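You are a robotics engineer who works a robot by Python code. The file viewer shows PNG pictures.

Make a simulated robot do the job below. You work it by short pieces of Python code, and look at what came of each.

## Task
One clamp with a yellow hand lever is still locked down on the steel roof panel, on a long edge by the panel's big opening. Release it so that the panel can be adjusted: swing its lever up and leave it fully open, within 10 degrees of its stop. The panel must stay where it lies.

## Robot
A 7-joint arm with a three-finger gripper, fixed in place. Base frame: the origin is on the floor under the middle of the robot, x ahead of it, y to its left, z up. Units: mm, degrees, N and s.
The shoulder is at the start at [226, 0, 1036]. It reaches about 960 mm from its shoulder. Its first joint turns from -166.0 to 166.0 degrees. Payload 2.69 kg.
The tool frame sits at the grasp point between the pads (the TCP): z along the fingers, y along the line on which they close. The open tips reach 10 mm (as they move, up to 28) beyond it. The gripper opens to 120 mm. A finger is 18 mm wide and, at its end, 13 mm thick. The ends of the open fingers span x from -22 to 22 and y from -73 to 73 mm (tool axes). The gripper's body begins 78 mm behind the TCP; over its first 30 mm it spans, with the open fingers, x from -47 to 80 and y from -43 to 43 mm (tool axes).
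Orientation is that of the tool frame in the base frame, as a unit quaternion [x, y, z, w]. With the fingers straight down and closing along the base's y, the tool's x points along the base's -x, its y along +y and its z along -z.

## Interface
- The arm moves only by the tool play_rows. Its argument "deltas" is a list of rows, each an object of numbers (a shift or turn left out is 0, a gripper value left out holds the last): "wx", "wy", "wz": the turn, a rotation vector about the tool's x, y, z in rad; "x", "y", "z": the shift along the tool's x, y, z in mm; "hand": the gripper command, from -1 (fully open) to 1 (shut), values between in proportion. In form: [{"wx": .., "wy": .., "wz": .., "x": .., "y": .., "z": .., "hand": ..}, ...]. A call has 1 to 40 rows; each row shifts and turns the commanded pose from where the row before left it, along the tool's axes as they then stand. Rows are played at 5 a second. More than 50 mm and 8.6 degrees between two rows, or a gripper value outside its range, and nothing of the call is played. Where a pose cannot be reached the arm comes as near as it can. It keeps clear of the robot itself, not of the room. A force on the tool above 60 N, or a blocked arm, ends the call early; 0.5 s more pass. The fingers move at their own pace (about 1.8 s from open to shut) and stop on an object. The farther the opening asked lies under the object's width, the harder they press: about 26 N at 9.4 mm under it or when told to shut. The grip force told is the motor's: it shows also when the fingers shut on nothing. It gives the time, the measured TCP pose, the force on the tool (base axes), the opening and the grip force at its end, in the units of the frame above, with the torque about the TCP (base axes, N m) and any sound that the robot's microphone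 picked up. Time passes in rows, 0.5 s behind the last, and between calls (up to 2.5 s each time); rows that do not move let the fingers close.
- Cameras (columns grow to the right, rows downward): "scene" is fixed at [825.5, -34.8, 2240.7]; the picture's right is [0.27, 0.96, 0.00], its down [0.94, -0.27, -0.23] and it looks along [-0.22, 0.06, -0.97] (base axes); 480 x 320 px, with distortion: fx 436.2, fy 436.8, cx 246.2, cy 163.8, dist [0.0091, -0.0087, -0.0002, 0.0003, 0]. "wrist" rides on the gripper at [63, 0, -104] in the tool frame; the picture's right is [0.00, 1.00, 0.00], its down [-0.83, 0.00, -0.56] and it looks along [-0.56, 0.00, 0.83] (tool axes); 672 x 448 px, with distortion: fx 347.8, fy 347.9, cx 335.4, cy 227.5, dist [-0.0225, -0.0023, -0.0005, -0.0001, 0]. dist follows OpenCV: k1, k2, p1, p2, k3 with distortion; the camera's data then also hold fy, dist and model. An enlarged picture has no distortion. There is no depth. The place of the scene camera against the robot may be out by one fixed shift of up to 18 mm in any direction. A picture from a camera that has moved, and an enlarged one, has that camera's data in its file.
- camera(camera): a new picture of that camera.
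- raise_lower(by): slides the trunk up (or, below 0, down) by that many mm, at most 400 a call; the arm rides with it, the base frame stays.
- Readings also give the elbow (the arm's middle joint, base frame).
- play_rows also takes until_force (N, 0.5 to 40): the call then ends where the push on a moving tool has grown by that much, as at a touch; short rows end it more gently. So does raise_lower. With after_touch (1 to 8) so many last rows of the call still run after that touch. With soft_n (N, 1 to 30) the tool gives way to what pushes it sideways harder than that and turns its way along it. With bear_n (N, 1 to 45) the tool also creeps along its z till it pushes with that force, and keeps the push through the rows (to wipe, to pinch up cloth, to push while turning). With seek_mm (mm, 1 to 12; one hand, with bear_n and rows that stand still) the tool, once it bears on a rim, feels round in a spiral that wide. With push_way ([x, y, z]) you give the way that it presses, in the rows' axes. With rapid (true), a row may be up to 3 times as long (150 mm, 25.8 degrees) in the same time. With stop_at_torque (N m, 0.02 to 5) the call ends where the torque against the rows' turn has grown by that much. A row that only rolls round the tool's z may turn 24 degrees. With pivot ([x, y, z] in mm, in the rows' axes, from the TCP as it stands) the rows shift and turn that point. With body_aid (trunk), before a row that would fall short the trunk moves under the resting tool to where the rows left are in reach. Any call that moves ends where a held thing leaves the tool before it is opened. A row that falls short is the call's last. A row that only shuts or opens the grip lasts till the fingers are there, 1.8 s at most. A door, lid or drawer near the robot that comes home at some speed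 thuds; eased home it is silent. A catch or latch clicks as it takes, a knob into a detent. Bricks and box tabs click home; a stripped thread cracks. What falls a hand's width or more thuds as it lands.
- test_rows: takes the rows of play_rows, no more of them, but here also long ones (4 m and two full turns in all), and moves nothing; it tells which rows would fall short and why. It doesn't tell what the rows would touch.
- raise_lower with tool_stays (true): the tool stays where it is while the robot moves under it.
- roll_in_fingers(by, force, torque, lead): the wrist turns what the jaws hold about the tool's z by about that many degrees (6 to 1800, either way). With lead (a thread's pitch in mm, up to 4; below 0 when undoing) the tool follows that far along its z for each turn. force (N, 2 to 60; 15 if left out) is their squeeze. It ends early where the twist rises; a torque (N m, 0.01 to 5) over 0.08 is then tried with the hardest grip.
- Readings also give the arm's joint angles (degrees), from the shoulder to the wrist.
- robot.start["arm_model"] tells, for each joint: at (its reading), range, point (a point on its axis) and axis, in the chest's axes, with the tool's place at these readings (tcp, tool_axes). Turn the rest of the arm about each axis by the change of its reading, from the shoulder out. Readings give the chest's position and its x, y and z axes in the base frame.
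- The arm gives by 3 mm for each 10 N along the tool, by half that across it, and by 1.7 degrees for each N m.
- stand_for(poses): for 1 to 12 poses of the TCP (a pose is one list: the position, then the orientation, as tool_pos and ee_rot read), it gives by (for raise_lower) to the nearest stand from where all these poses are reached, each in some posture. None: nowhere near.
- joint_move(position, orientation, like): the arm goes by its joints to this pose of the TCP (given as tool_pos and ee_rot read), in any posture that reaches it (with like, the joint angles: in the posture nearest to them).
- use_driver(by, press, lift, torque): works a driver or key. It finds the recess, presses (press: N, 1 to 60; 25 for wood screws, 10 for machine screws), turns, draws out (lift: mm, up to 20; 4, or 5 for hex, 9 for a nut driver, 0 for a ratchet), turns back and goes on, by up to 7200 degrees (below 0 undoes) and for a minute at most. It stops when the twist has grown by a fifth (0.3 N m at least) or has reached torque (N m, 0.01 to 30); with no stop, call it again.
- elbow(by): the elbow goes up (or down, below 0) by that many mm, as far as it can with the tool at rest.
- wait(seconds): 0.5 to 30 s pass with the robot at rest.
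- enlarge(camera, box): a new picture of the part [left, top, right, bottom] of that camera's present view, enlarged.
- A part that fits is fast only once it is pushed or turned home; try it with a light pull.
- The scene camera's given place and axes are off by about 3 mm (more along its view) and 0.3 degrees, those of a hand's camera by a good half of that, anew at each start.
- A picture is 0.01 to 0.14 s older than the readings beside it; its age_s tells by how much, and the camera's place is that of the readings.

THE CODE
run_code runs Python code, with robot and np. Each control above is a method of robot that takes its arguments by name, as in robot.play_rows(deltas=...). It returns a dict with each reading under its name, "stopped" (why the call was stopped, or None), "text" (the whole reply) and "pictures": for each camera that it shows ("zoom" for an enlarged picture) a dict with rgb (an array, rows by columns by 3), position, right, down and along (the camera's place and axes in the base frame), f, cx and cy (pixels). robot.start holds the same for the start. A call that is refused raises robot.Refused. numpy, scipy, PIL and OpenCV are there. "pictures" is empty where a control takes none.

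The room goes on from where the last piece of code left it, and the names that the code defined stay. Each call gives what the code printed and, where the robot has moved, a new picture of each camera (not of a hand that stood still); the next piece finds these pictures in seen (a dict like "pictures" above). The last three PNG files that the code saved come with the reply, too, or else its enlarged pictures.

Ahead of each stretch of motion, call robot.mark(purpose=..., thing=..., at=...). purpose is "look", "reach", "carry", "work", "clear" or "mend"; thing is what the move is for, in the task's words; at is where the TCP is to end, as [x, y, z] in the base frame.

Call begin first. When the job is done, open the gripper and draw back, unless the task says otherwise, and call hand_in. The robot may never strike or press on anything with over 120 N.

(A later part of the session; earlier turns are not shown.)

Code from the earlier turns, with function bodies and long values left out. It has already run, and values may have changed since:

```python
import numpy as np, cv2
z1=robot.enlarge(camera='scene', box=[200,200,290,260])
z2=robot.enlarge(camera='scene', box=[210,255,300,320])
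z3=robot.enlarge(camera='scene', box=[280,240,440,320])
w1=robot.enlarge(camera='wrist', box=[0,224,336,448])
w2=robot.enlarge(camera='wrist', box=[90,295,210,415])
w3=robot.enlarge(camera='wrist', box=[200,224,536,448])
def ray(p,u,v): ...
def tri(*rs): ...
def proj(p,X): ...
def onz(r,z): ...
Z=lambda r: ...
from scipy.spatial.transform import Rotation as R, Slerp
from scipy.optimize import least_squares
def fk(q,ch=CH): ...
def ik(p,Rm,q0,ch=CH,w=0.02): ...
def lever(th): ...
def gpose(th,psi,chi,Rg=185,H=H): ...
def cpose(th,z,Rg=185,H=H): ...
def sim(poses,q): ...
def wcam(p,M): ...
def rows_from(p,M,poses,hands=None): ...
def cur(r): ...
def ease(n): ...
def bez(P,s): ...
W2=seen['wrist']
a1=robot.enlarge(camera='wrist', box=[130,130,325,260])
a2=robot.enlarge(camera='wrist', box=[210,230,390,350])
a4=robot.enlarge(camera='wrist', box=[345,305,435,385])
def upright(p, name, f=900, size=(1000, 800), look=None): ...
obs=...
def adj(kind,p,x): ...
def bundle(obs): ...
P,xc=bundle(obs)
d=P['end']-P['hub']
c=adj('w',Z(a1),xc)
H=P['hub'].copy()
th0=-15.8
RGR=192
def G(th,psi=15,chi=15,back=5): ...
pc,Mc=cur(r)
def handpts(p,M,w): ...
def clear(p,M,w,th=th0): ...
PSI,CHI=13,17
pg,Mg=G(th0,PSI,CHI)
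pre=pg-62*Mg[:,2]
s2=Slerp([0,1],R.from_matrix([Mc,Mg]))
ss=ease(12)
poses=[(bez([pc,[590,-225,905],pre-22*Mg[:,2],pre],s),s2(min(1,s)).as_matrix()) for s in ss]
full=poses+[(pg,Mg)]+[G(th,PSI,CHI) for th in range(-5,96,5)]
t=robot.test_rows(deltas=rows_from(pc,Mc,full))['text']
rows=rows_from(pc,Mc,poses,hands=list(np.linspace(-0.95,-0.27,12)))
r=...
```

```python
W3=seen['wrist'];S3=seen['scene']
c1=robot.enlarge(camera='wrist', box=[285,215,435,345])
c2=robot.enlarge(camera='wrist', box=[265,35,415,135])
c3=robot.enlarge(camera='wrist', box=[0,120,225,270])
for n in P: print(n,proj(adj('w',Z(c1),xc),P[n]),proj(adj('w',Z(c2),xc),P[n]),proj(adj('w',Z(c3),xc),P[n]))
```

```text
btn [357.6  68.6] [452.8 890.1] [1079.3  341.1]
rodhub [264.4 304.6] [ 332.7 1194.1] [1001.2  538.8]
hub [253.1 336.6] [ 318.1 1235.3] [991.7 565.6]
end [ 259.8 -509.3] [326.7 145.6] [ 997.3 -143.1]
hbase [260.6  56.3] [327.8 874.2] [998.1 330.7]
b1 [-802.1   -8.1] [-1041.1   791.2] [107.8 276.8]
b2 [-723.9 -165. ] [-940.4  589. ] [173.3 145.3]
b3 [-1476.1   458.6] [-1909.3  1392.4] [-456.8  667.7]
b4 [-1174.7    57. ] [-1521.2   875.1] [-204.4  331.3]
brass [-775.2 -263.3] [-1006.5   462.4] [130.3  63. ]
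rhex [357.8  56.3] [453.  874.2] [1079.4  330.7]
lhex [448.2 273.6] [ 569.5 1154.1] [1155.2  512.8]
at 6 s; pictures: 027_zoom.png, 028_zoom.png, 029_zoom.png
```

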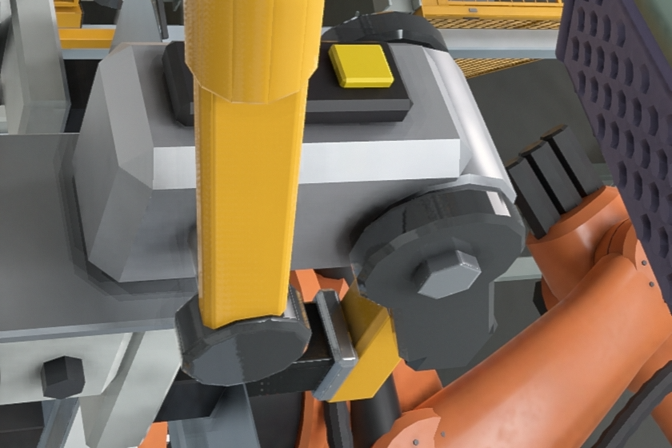

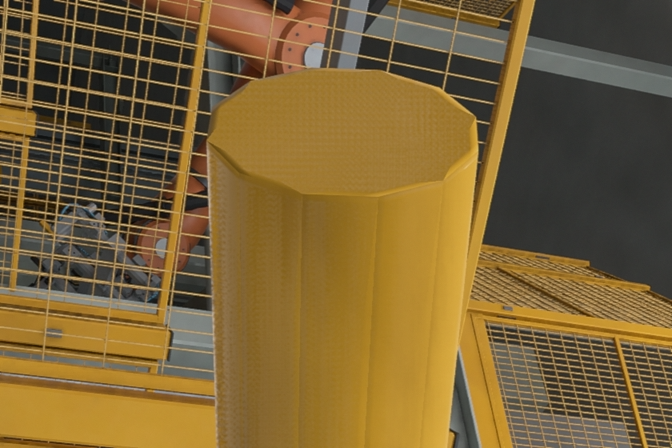

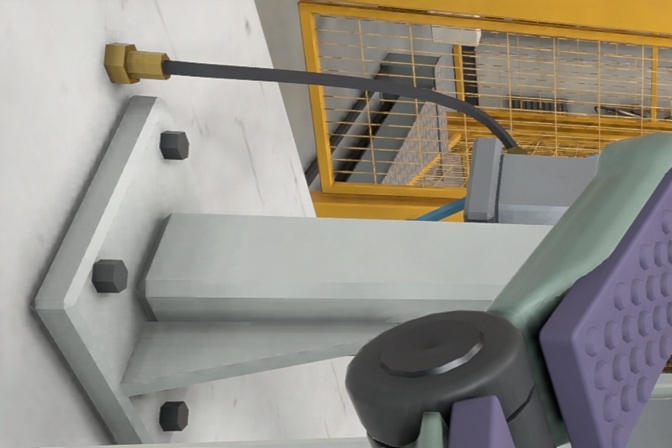

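```python
obs['btn'].append(('w',Z(c1),362,64,3))
obs['hub'].append(('w',Z(c1),243,337,4))
obs['end'].append(('w',Z(c2),342,132,4))
obs['hbase'].append(('w',Z(c1),252,62,6))
obs['b1'].append(('w',Z(c3),110,276,2));obs['b2'].append(('w',Z(c3),174,145,2))
obs['brass'].append(('w',Z(c3),130,64,5))
obs['lhex'].append(('w',Z(c1),448,274,4))
obs['rodhub'].append(('w',Z(c1),244,305,8))
P,xc=bundle(obs)
d=P['end']-P['hub'];print(np.linalg.norm(d),np.degrees(np.arcsin(d[2]/np.linalg.norm(d))),np.linalg.norm(P['hbase']-P['hub']))
c=adj('w',Z(c2),xc);print('dia',(478-207)/c['f']*((P['end']-c['position'])@c['along']))
```

```text
cams [11.4, -7.88, 8.43, -0.11, -0.02, -0.24, 1.2, -1.28, 1.09, 0.1, -0.0, 0.07] cost 11.894195754901943 44
btn [829.9 -29.2 949.2] [2.  0.7 0.9]
rodhub [858.9 -87.5 911.6] [2.4 1.1 1.3]
hub [874.4 -88.4 912.7] [2.2 1.  1.2]
end [649.2 -88.  852.9] [1.6 0.7 0.9]
hbase [757.2 -88.4 881.4] [2.  1.  1.3]
b1 [1016.8  166.4  579. ] [2.9 1.5 1.4]
b2 [1023.4  268.5  578.7] [3.  1.8 1.5]
b3 [884.9 -76.9 577.5] [3.9 1.3 3.4]
b4 [890.1  25.3 578.2] [3.8 1.5 3.2]
brass [984.4 285.  566.6] [3.2 2.2 2.4]
rhex [878.7  15.8 979.5] [2.7 1.6 2.1]
lhex [875.5 -72.9 981.4] [2.5 1.2 1.5]
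233.06482541120377 -14.87828938006202 121.3735595744618
dia 25.51719080559594
at 6 s; pictures: none, as the robot has not moved
```

```python
H=P['hub'].copy();th0=-14.9
pg2,Mg2=G(th0,PSI,CHI)
s3=Slerp([0,1],R.from_matrix([Mg,Mg2]))
ss=[.15,.42,.7,.9,1]
poses=[(pre+(pg2-pre)*s,s3(s).as_matrix()) for s in ss]
rows=rows_from(pre,Mg,poses,hands=[-.27,-.2,-.1,0.0,0.1])+[dict(hand=0.72)]
robot.mark(purpose='reach',thing='yellow hand lever',at=pg2.tolist())
r=robot.play_rows(deltas=rows);print(r['text']);print(pg2,R.from_matrix(Mg2).as_quat().round(3).tolist())
```

```text
time_s: 8.7
tool_pos: [688.1, -93.0, 862.6]
ee_rot: [0.016, 0.597, 0.784, 0.17]
contact_force: [-0.8, 0.2, -0.7]
torque: [0.07, -0.02, 0.02]
width: 24.9
grip_force: 22.5
joint angles: [57.7, 22.8, -27.0, 87.8, -58.6, 98.9, -168.8]
elbow: [326.8, -136.3, 717.6]
joints allow a turn about the tool's z of: [360.0, 0.0]
trunk travel left (down, up): [-613.0, 0.0]
chest position: [125.8, 0.0, 1035.9]
chest axes: [[1.0, 0.0, 0.0], [0.0, 1.0, 0.0], [0.0, 0.0, 1.0]]
[687.8 -93.  861.9] [0.014, 0.599, 0.782, 0.171]
at 9 s; pictures: scene, wrist
```

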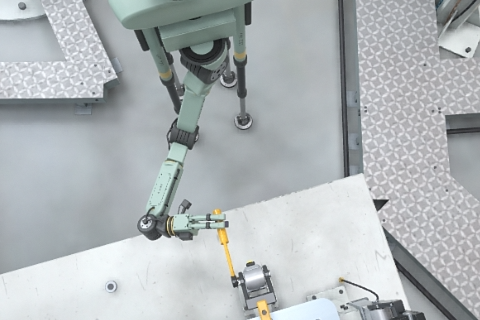

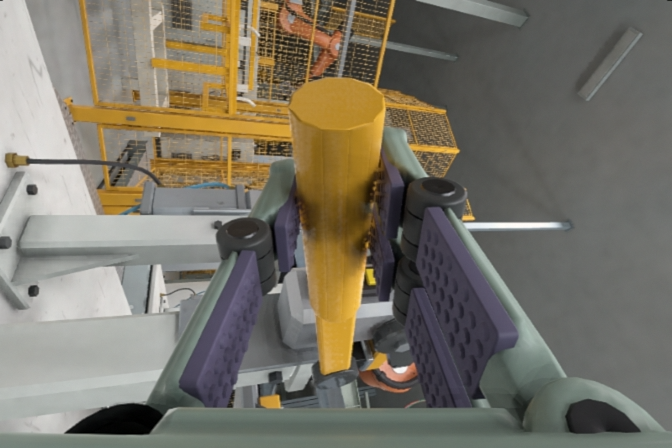

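```python
steps=[1,1.5,2,2,2.5,2.5,3,3,3.5,4,4,4,4,3,2]
ths=th0+np.cumsum(steps)
poses=[G(th,PSI,CHI) for th in ths]
rows=rows_from(pg2,Mg2,poses)
robot.mark(purpose='work',thing='yellow hand lever',at=poses[-1][0].tolist())
r=robot.play_rows(deltas=rows);print(r['text']);print(ths[-1],poses[-1][0],R.from_matrix(poses[-1][1]).as_quat().round(3).tolist())
thc=ths[-1]
rr,tt=lever(thc);F=np.array(r['contact_force']);print('F r,t,y',F@rr,F@tt,F[1])
```

```text
time_s: 12.0
tool_pos: [703.5, -92.1, 999.9]
ee_rot: [0.297, 0.62, 0.723, -0.059]
contact_force: [2.2, 0.4, -9.3]
torque: [-0.12, 0.36, 0.0]
width: 24.9
grip_force: 22.3
joint angles: [61.1, 36.4, -29.3, 102.9, -64.9, 87.3, -106.6]
elbow: [355.5, -201.0, 763.0]
joints allow a turn about the tool's z of: [360.0, -60.0]
trunk travel left (down, up): [-613.0, 0.0]
chest position: [127.5, -0.1, 1035.9]
chest axes: [[1.0, 0.0, -0.0009], [0.0, 1.0, 0.0001], [0.0009, -0.0001, 1.0]]
27.1 [701.7 -93.  999.9] [0.294, 0.62, 0.725, -0.055]
F r,t,y -6.195035807416174 -7.276780286969743 0.4
at 12 s; pictures: scene, wrist
```

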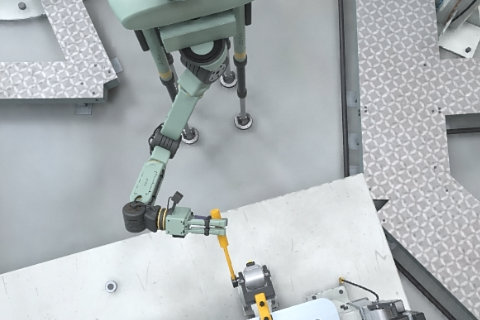

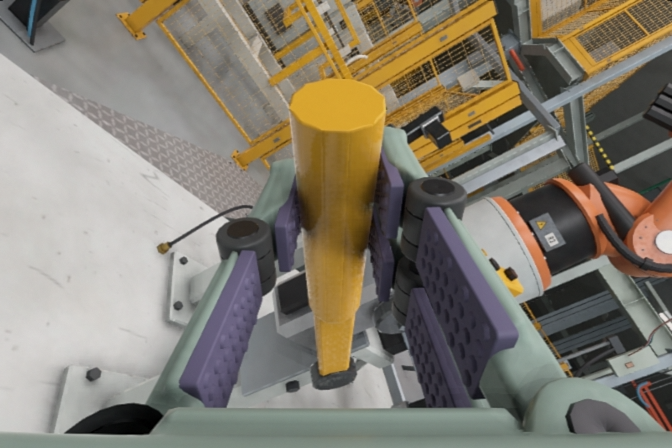

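```python
e1=robot.enlarge(camera='scene', box=[180,200,360,320])
e2=robot.enlarge(camera='scene', box=[225,260,315,320])
```

```text
at 12 s; pictures: 034_zoom.png, 035_zoom.png
```

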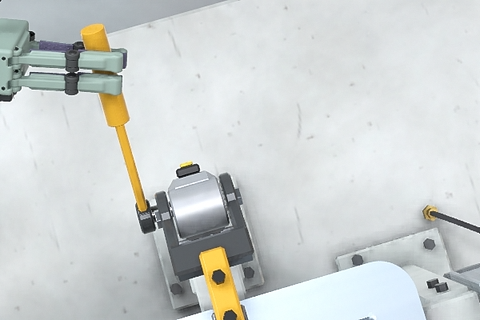

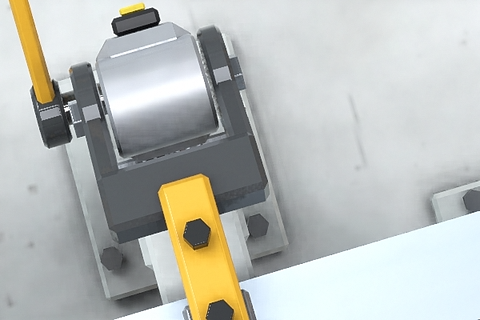

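```python
def G2(th,Rr,dy=0):
    p,M=gpose(th,PSI,CHI,Rr,H);return p-5*M[:,2]+[0,dy,0],M
last=G(thc,PSI,CHI)
steps=[2,3,4,4,4,4,4,4,3.5,3,2.4]
ths=thc+np.cumsum(steps);Rs_=np.linspace(191.7,190.5,len(ths))
poses=[G2(a,b) for a,b in zip(ths,Rs_)]
rows=rows_from(*last,poses)
robot.mark(purpose='work',thing='yellow hand lever',at=poses[-1][0].tolist())
r=robot.play_rows(deltas=rows);print(r['text']);print(ths[-1],poses[-1][0],R.from_matrix(poses[-1][1]).as_quat().round(3).tolist())
thc=ths[-1];last=poses[-1]
rr,tt=lever(thc);F=np.array(r['contact_force']);print('F r,t,y',F@rr,F@tt,F[1])
```

```text
time_s: 14.6
tool_pos: [793.8, -91.7, 1084.9]
ee_rot: [0.518, 0.568, 0.586, -0.258]
contact_force: [1.3, 0.7, -20.1]
torque: [-0.03, 0.39, 0.07]
width: 25.1
grip_force: 22.6
joint angles: [54.0, 64.0, -34.0, 81.8, -63.6, 87.5, -69.9]
elbow: [440.0, -260.0, 904.3]
joints allow a turn about the tool's z of: [300.0, -100.0]
trunk travel left (down, up): [-613.0, 0.0]
chest position: [128.0, 0.1, 1036.4]
chest axes: [[1.0, 0.0, -0.0019], [0.0, 1.0, 0.0002], [0.0019, -0.0002, 1.0]]
65.0 [ 792.3  -93.  1086.2] [0.513, 0.569, 0.591, -0.253]
F r,t,y -18.766190259699574 -7.316426937840414 0.7
at 15 s; pictures: scene, wrist
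```

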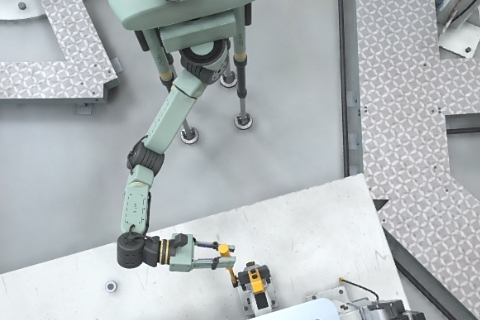

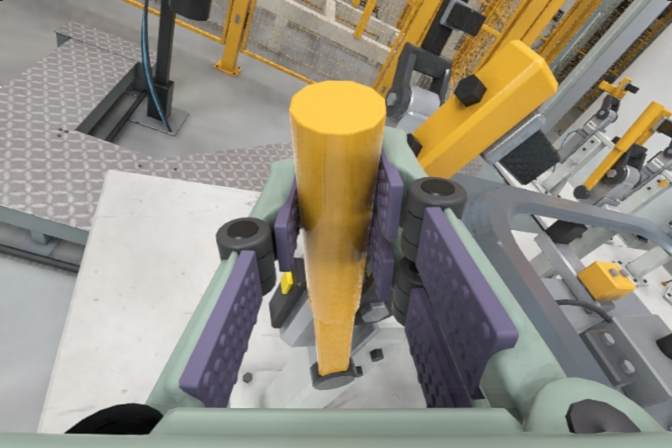

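```python
W4=seen['wrist']
f1=robot.enlarge(camera='wrist', box=[520,70,672,220])
f2=robot.enlarge(camera='scene', box=[180,220,330,320])
```

```text
at 15 s; pictures: 038_zoom.png, 039_zoom.png
```

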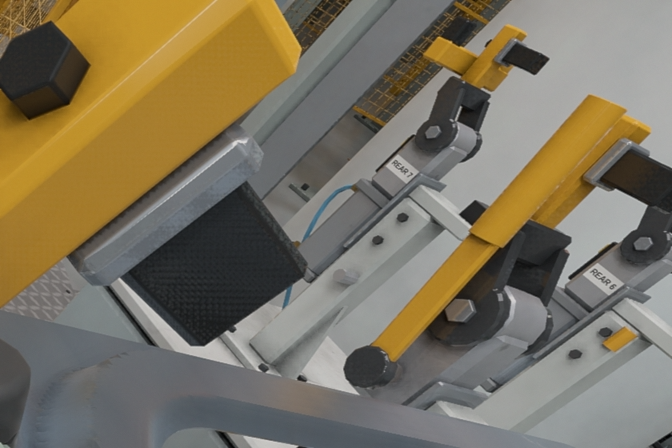

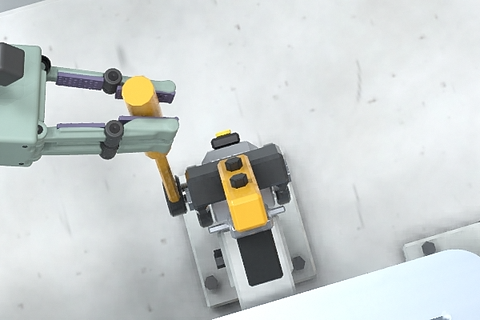

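```python
A=lambda z:adj('w',Z(z),xc)
e_=tri(ray(A(a4),492,335),ray(A(f1),607,103));b_=tri(ray(A(a4),347,222),ray(A(f1),487,237));x_=tri(ray(A(a4),258,191),ray(A(f1),460,311))
print(e_,b_,x_)
def onx(r,x):
    o,d=r;return o+d*(x-o[0])/d[0]
xx=(e_[0][0]+b_[0][0])/2
E=onx(ray(A(f1),607,103),xx);Hh=onx(ray(A(f1),372,366),xx);d=E-Hh
print(E,Hh,np.linalg.norm(d),np.degrees(np.arctan2(d[2],d[1])))
```

```text
(array([1662.4,  329. , 1136.8]), [0.5, 0.5]) (array([1653.2,  305.2, 1030.4]), [0.6, 0.6]) (array([1671.9,  281.7,  978.7]), [0.6, 0.6])
[1657.8  326.3 1136.5] [1657.8  285.5  909. ] 231.0784046913734 79.82978420415037
at 15 s; pictures: none, as the robot has not moved
```

```python
steps=[1.5,1.8,1.8,1.8,1.5,1.2]+[0.8]*22
ths=thc+np.cumsum(steps)
Rs_=np.interp(ths,[65,72,85,95],[190.5,187.5,186,185])
poses=[G2(a,b) for a,b in zip(ths,Rs_)]
rows=rows_from(*last,poses)
robot.mark(purpose='work',thing='yellow hand lever',at=G2(80,186.5)[0].tolist())
r=robot.play_rows(deltas=rows,until_force=14);print(r['text'])
def ang(r):
    p,M=cur(r);q=p+5*M[:,2]-H;return np.degrees(np.arctan2(q[2],-q[0])),np.hypot(q[0],q[2])
thm,Rm=ang(r);print(thm,Rm)
rr,tt=lever(thm);F=np.array(r['contact_force']);print('F r,t,y',F@rr,F@tt,F[1])
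```

```text
time_s: 18.0
tool_pos: [835.8, -92.8, 1098.4]
ee_rot: [0.583, 0.533, 0.52, -0.326]
contact_force: [-5.0, 2.0, -16.0]
torque: [-0.04, -0.09, 0.0]
width: 25.1
grip_force: 23.7
joint angles: [48.7, 73.9, -36.2, 65.8, -61.9, 91.5, -63.2]
elbow: [476.1, -251.8, 965.3]
joints allow a turn about the tool's z of: [280.0, -110.0]
trunk travel left (down, up): [-613.0, 0.0]
chest position: [126.8, 0.3, 1037.3]
chest axes: [[1.0, 0.0, -0.001], [0.0, 1.0, -0.0001], [0.001, 0.0001, 1.0]]
stopped in row 14: the force on the tool changed by as much as was asked; the commanded pose now lies on the row's line, as far along as the tool got
78.55554666395008 188.20161070506276
F r,t,y -14.689791256317363 -8.075272927017512 2.0
at 18 s; pictures: scene, wrist
```

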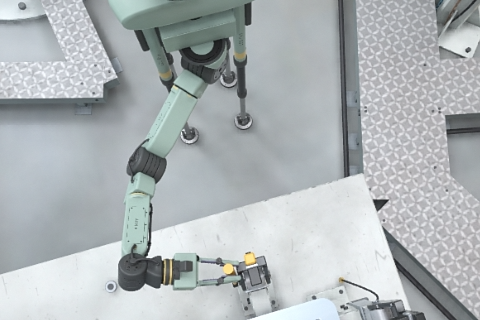

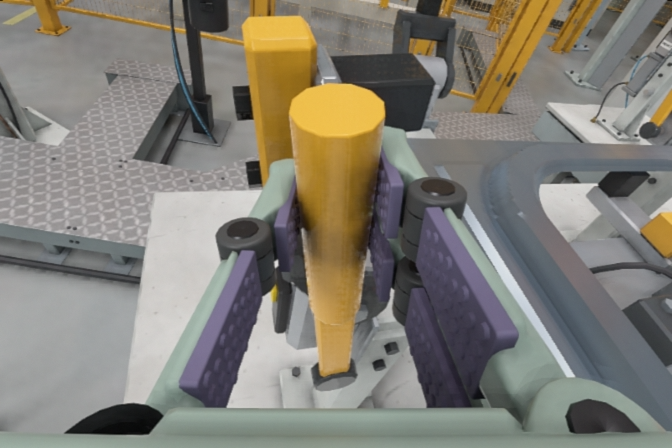

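```python
g1=robot.enlarge(camera='scene', box=[195,238,285,298])
g2=robot.enlarge(camera='wrist', box=[210,0,480,240])
```

```text
at 18 s; pictures: 042_zoom.png, 043_zoom.png
```

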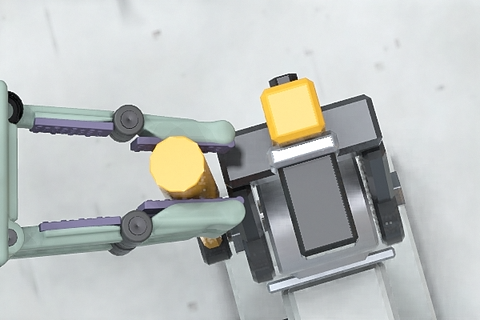

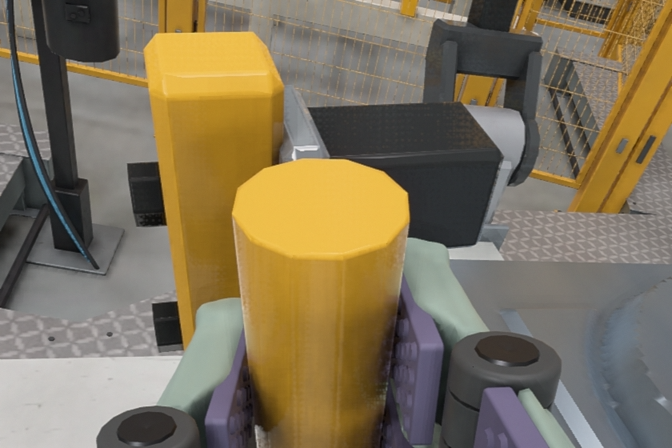

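```python
pc,Mc=cur(r)
zt=Mc[:,2]
pend=pc-150*zt+np.array([-70,0,0.])
ss=ease(9)
poses=[(bez([pc,pc-90*zt,pend],s),Mc) for s in ss]
rows=[dict(hand=0.15)]+rows_from(pc,Mc,poses,hands=[.15,.1,0,-.2,-.4,-.6,-.8,-1,-1])
t=robot.test_rows(deltas=rows)['text'];print(t,pend)
if 'every row' in t:
    robot.mark(purpose='clear',thing='yellow hand lever',at=pend.tolist())
    r=robot.play_rows(deltas=rows);print(r['text'])
```

```text
every row is in reach [ 727.  -232.9 1135.5]
time_s: 21.8
tool_pos: [727.2, -232.0, 1135.2]
ee_rot: [0.589, 0.526, 0.519, -0.328]
contact_force: [0.5, 0.2, -1.6]
torque: [-0.01, -0.02, 0.01]
width: 119.6
grip_force: 0.0
joint angles: [62.0, 76.7, -30.9, 63.5, -54.6, 106.1, -61.3]
elbow: [411.0, -306.7, 981.4]
joints allow a turn about the tool's z of: [270.0, -110.0]
trunk travel left (down, up): [-613.0, 0.0]
chest position: [125.5, 0.3, 1038.1]
chest axes: [[1.0, 0.0, 0.0], [0.0, 1.0, 0.0], [0.0, 0.0, 1.0]]
at 22 s; pictures: scene, wrist
```

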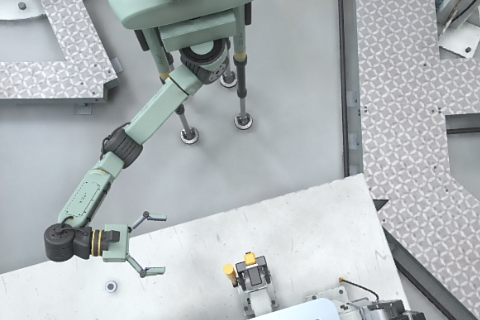

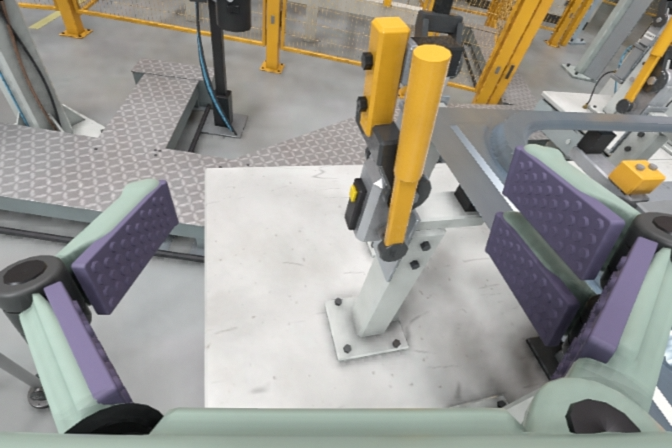

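```python
h1=robot.enlarge(camera='scene', box=[195,238,285,298])
h2=robot.enlarge(camera='scene', box=[280,240,440,320])
h3=robot.enlarge(camera='wrist', box=[330,10,500,270])
Wf=adj('w',seen['wrist'],xc)
def ony(r,y):
    o,d=r;return o+d*(y-o[1])/d[1]
E=ony(ray(Wf,431,53),-88.2);Hh=ony(ray(Wf,393,250),-88.4);d=E-Hh
print(E,Hh,np.linalg.norm(d),np.degrees(np.arctan2(d[2],-d[0])))
def blue(p):
    a=p['rgb'].astype(int);return (a[...,2]-a[...,0]>14)&(a[...,2]>225)
m0,m1=blue(Z(z3))[220:,:200],blue(Z(h2))[220:,:200]
print(m0.sum(),m1.sum(),(m0^m1).sum())
def hc(p):
    a=p['rgb'].astype(int)[125:205,140:215];m=(a[...,0]>235)&(a[...,1]>190)&(a[...,2]<150);v,u=np.nonzero(m);return u.mean()+140,v.mean()+125,m.sum()
print(hc(Z(g1)),hc(Z(h1)))
```

```text
[ 831.8  -88.2 1137.3] [874.2 -88.4 909.2] 232.04637504376444 79.4701624353103
11922 11623 457
(np.float64(176.50153307052125), np.float64(163.51292159439333), np.int64(2283)) (np.float64(176.42502218278617), np.float64(163.57409050576751), np.int64(2254))
at 22 s; pictures: 047_zoom.png, 048_zoom.png, 049_zoom.png
```

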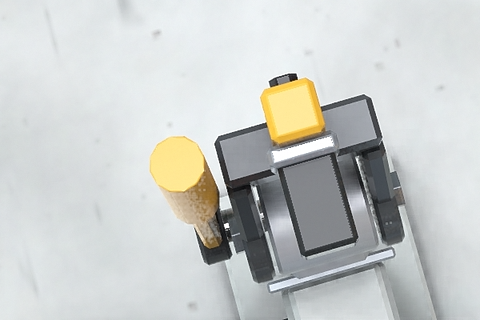

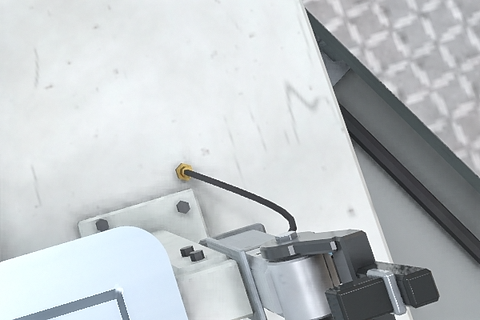

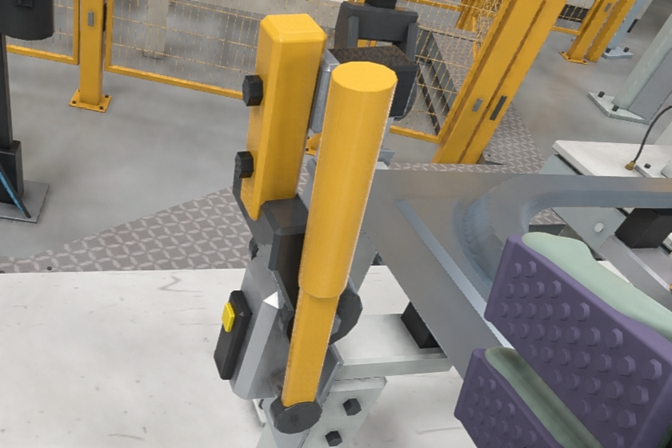

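Request:
hand_in()

```text
Handed in.
```

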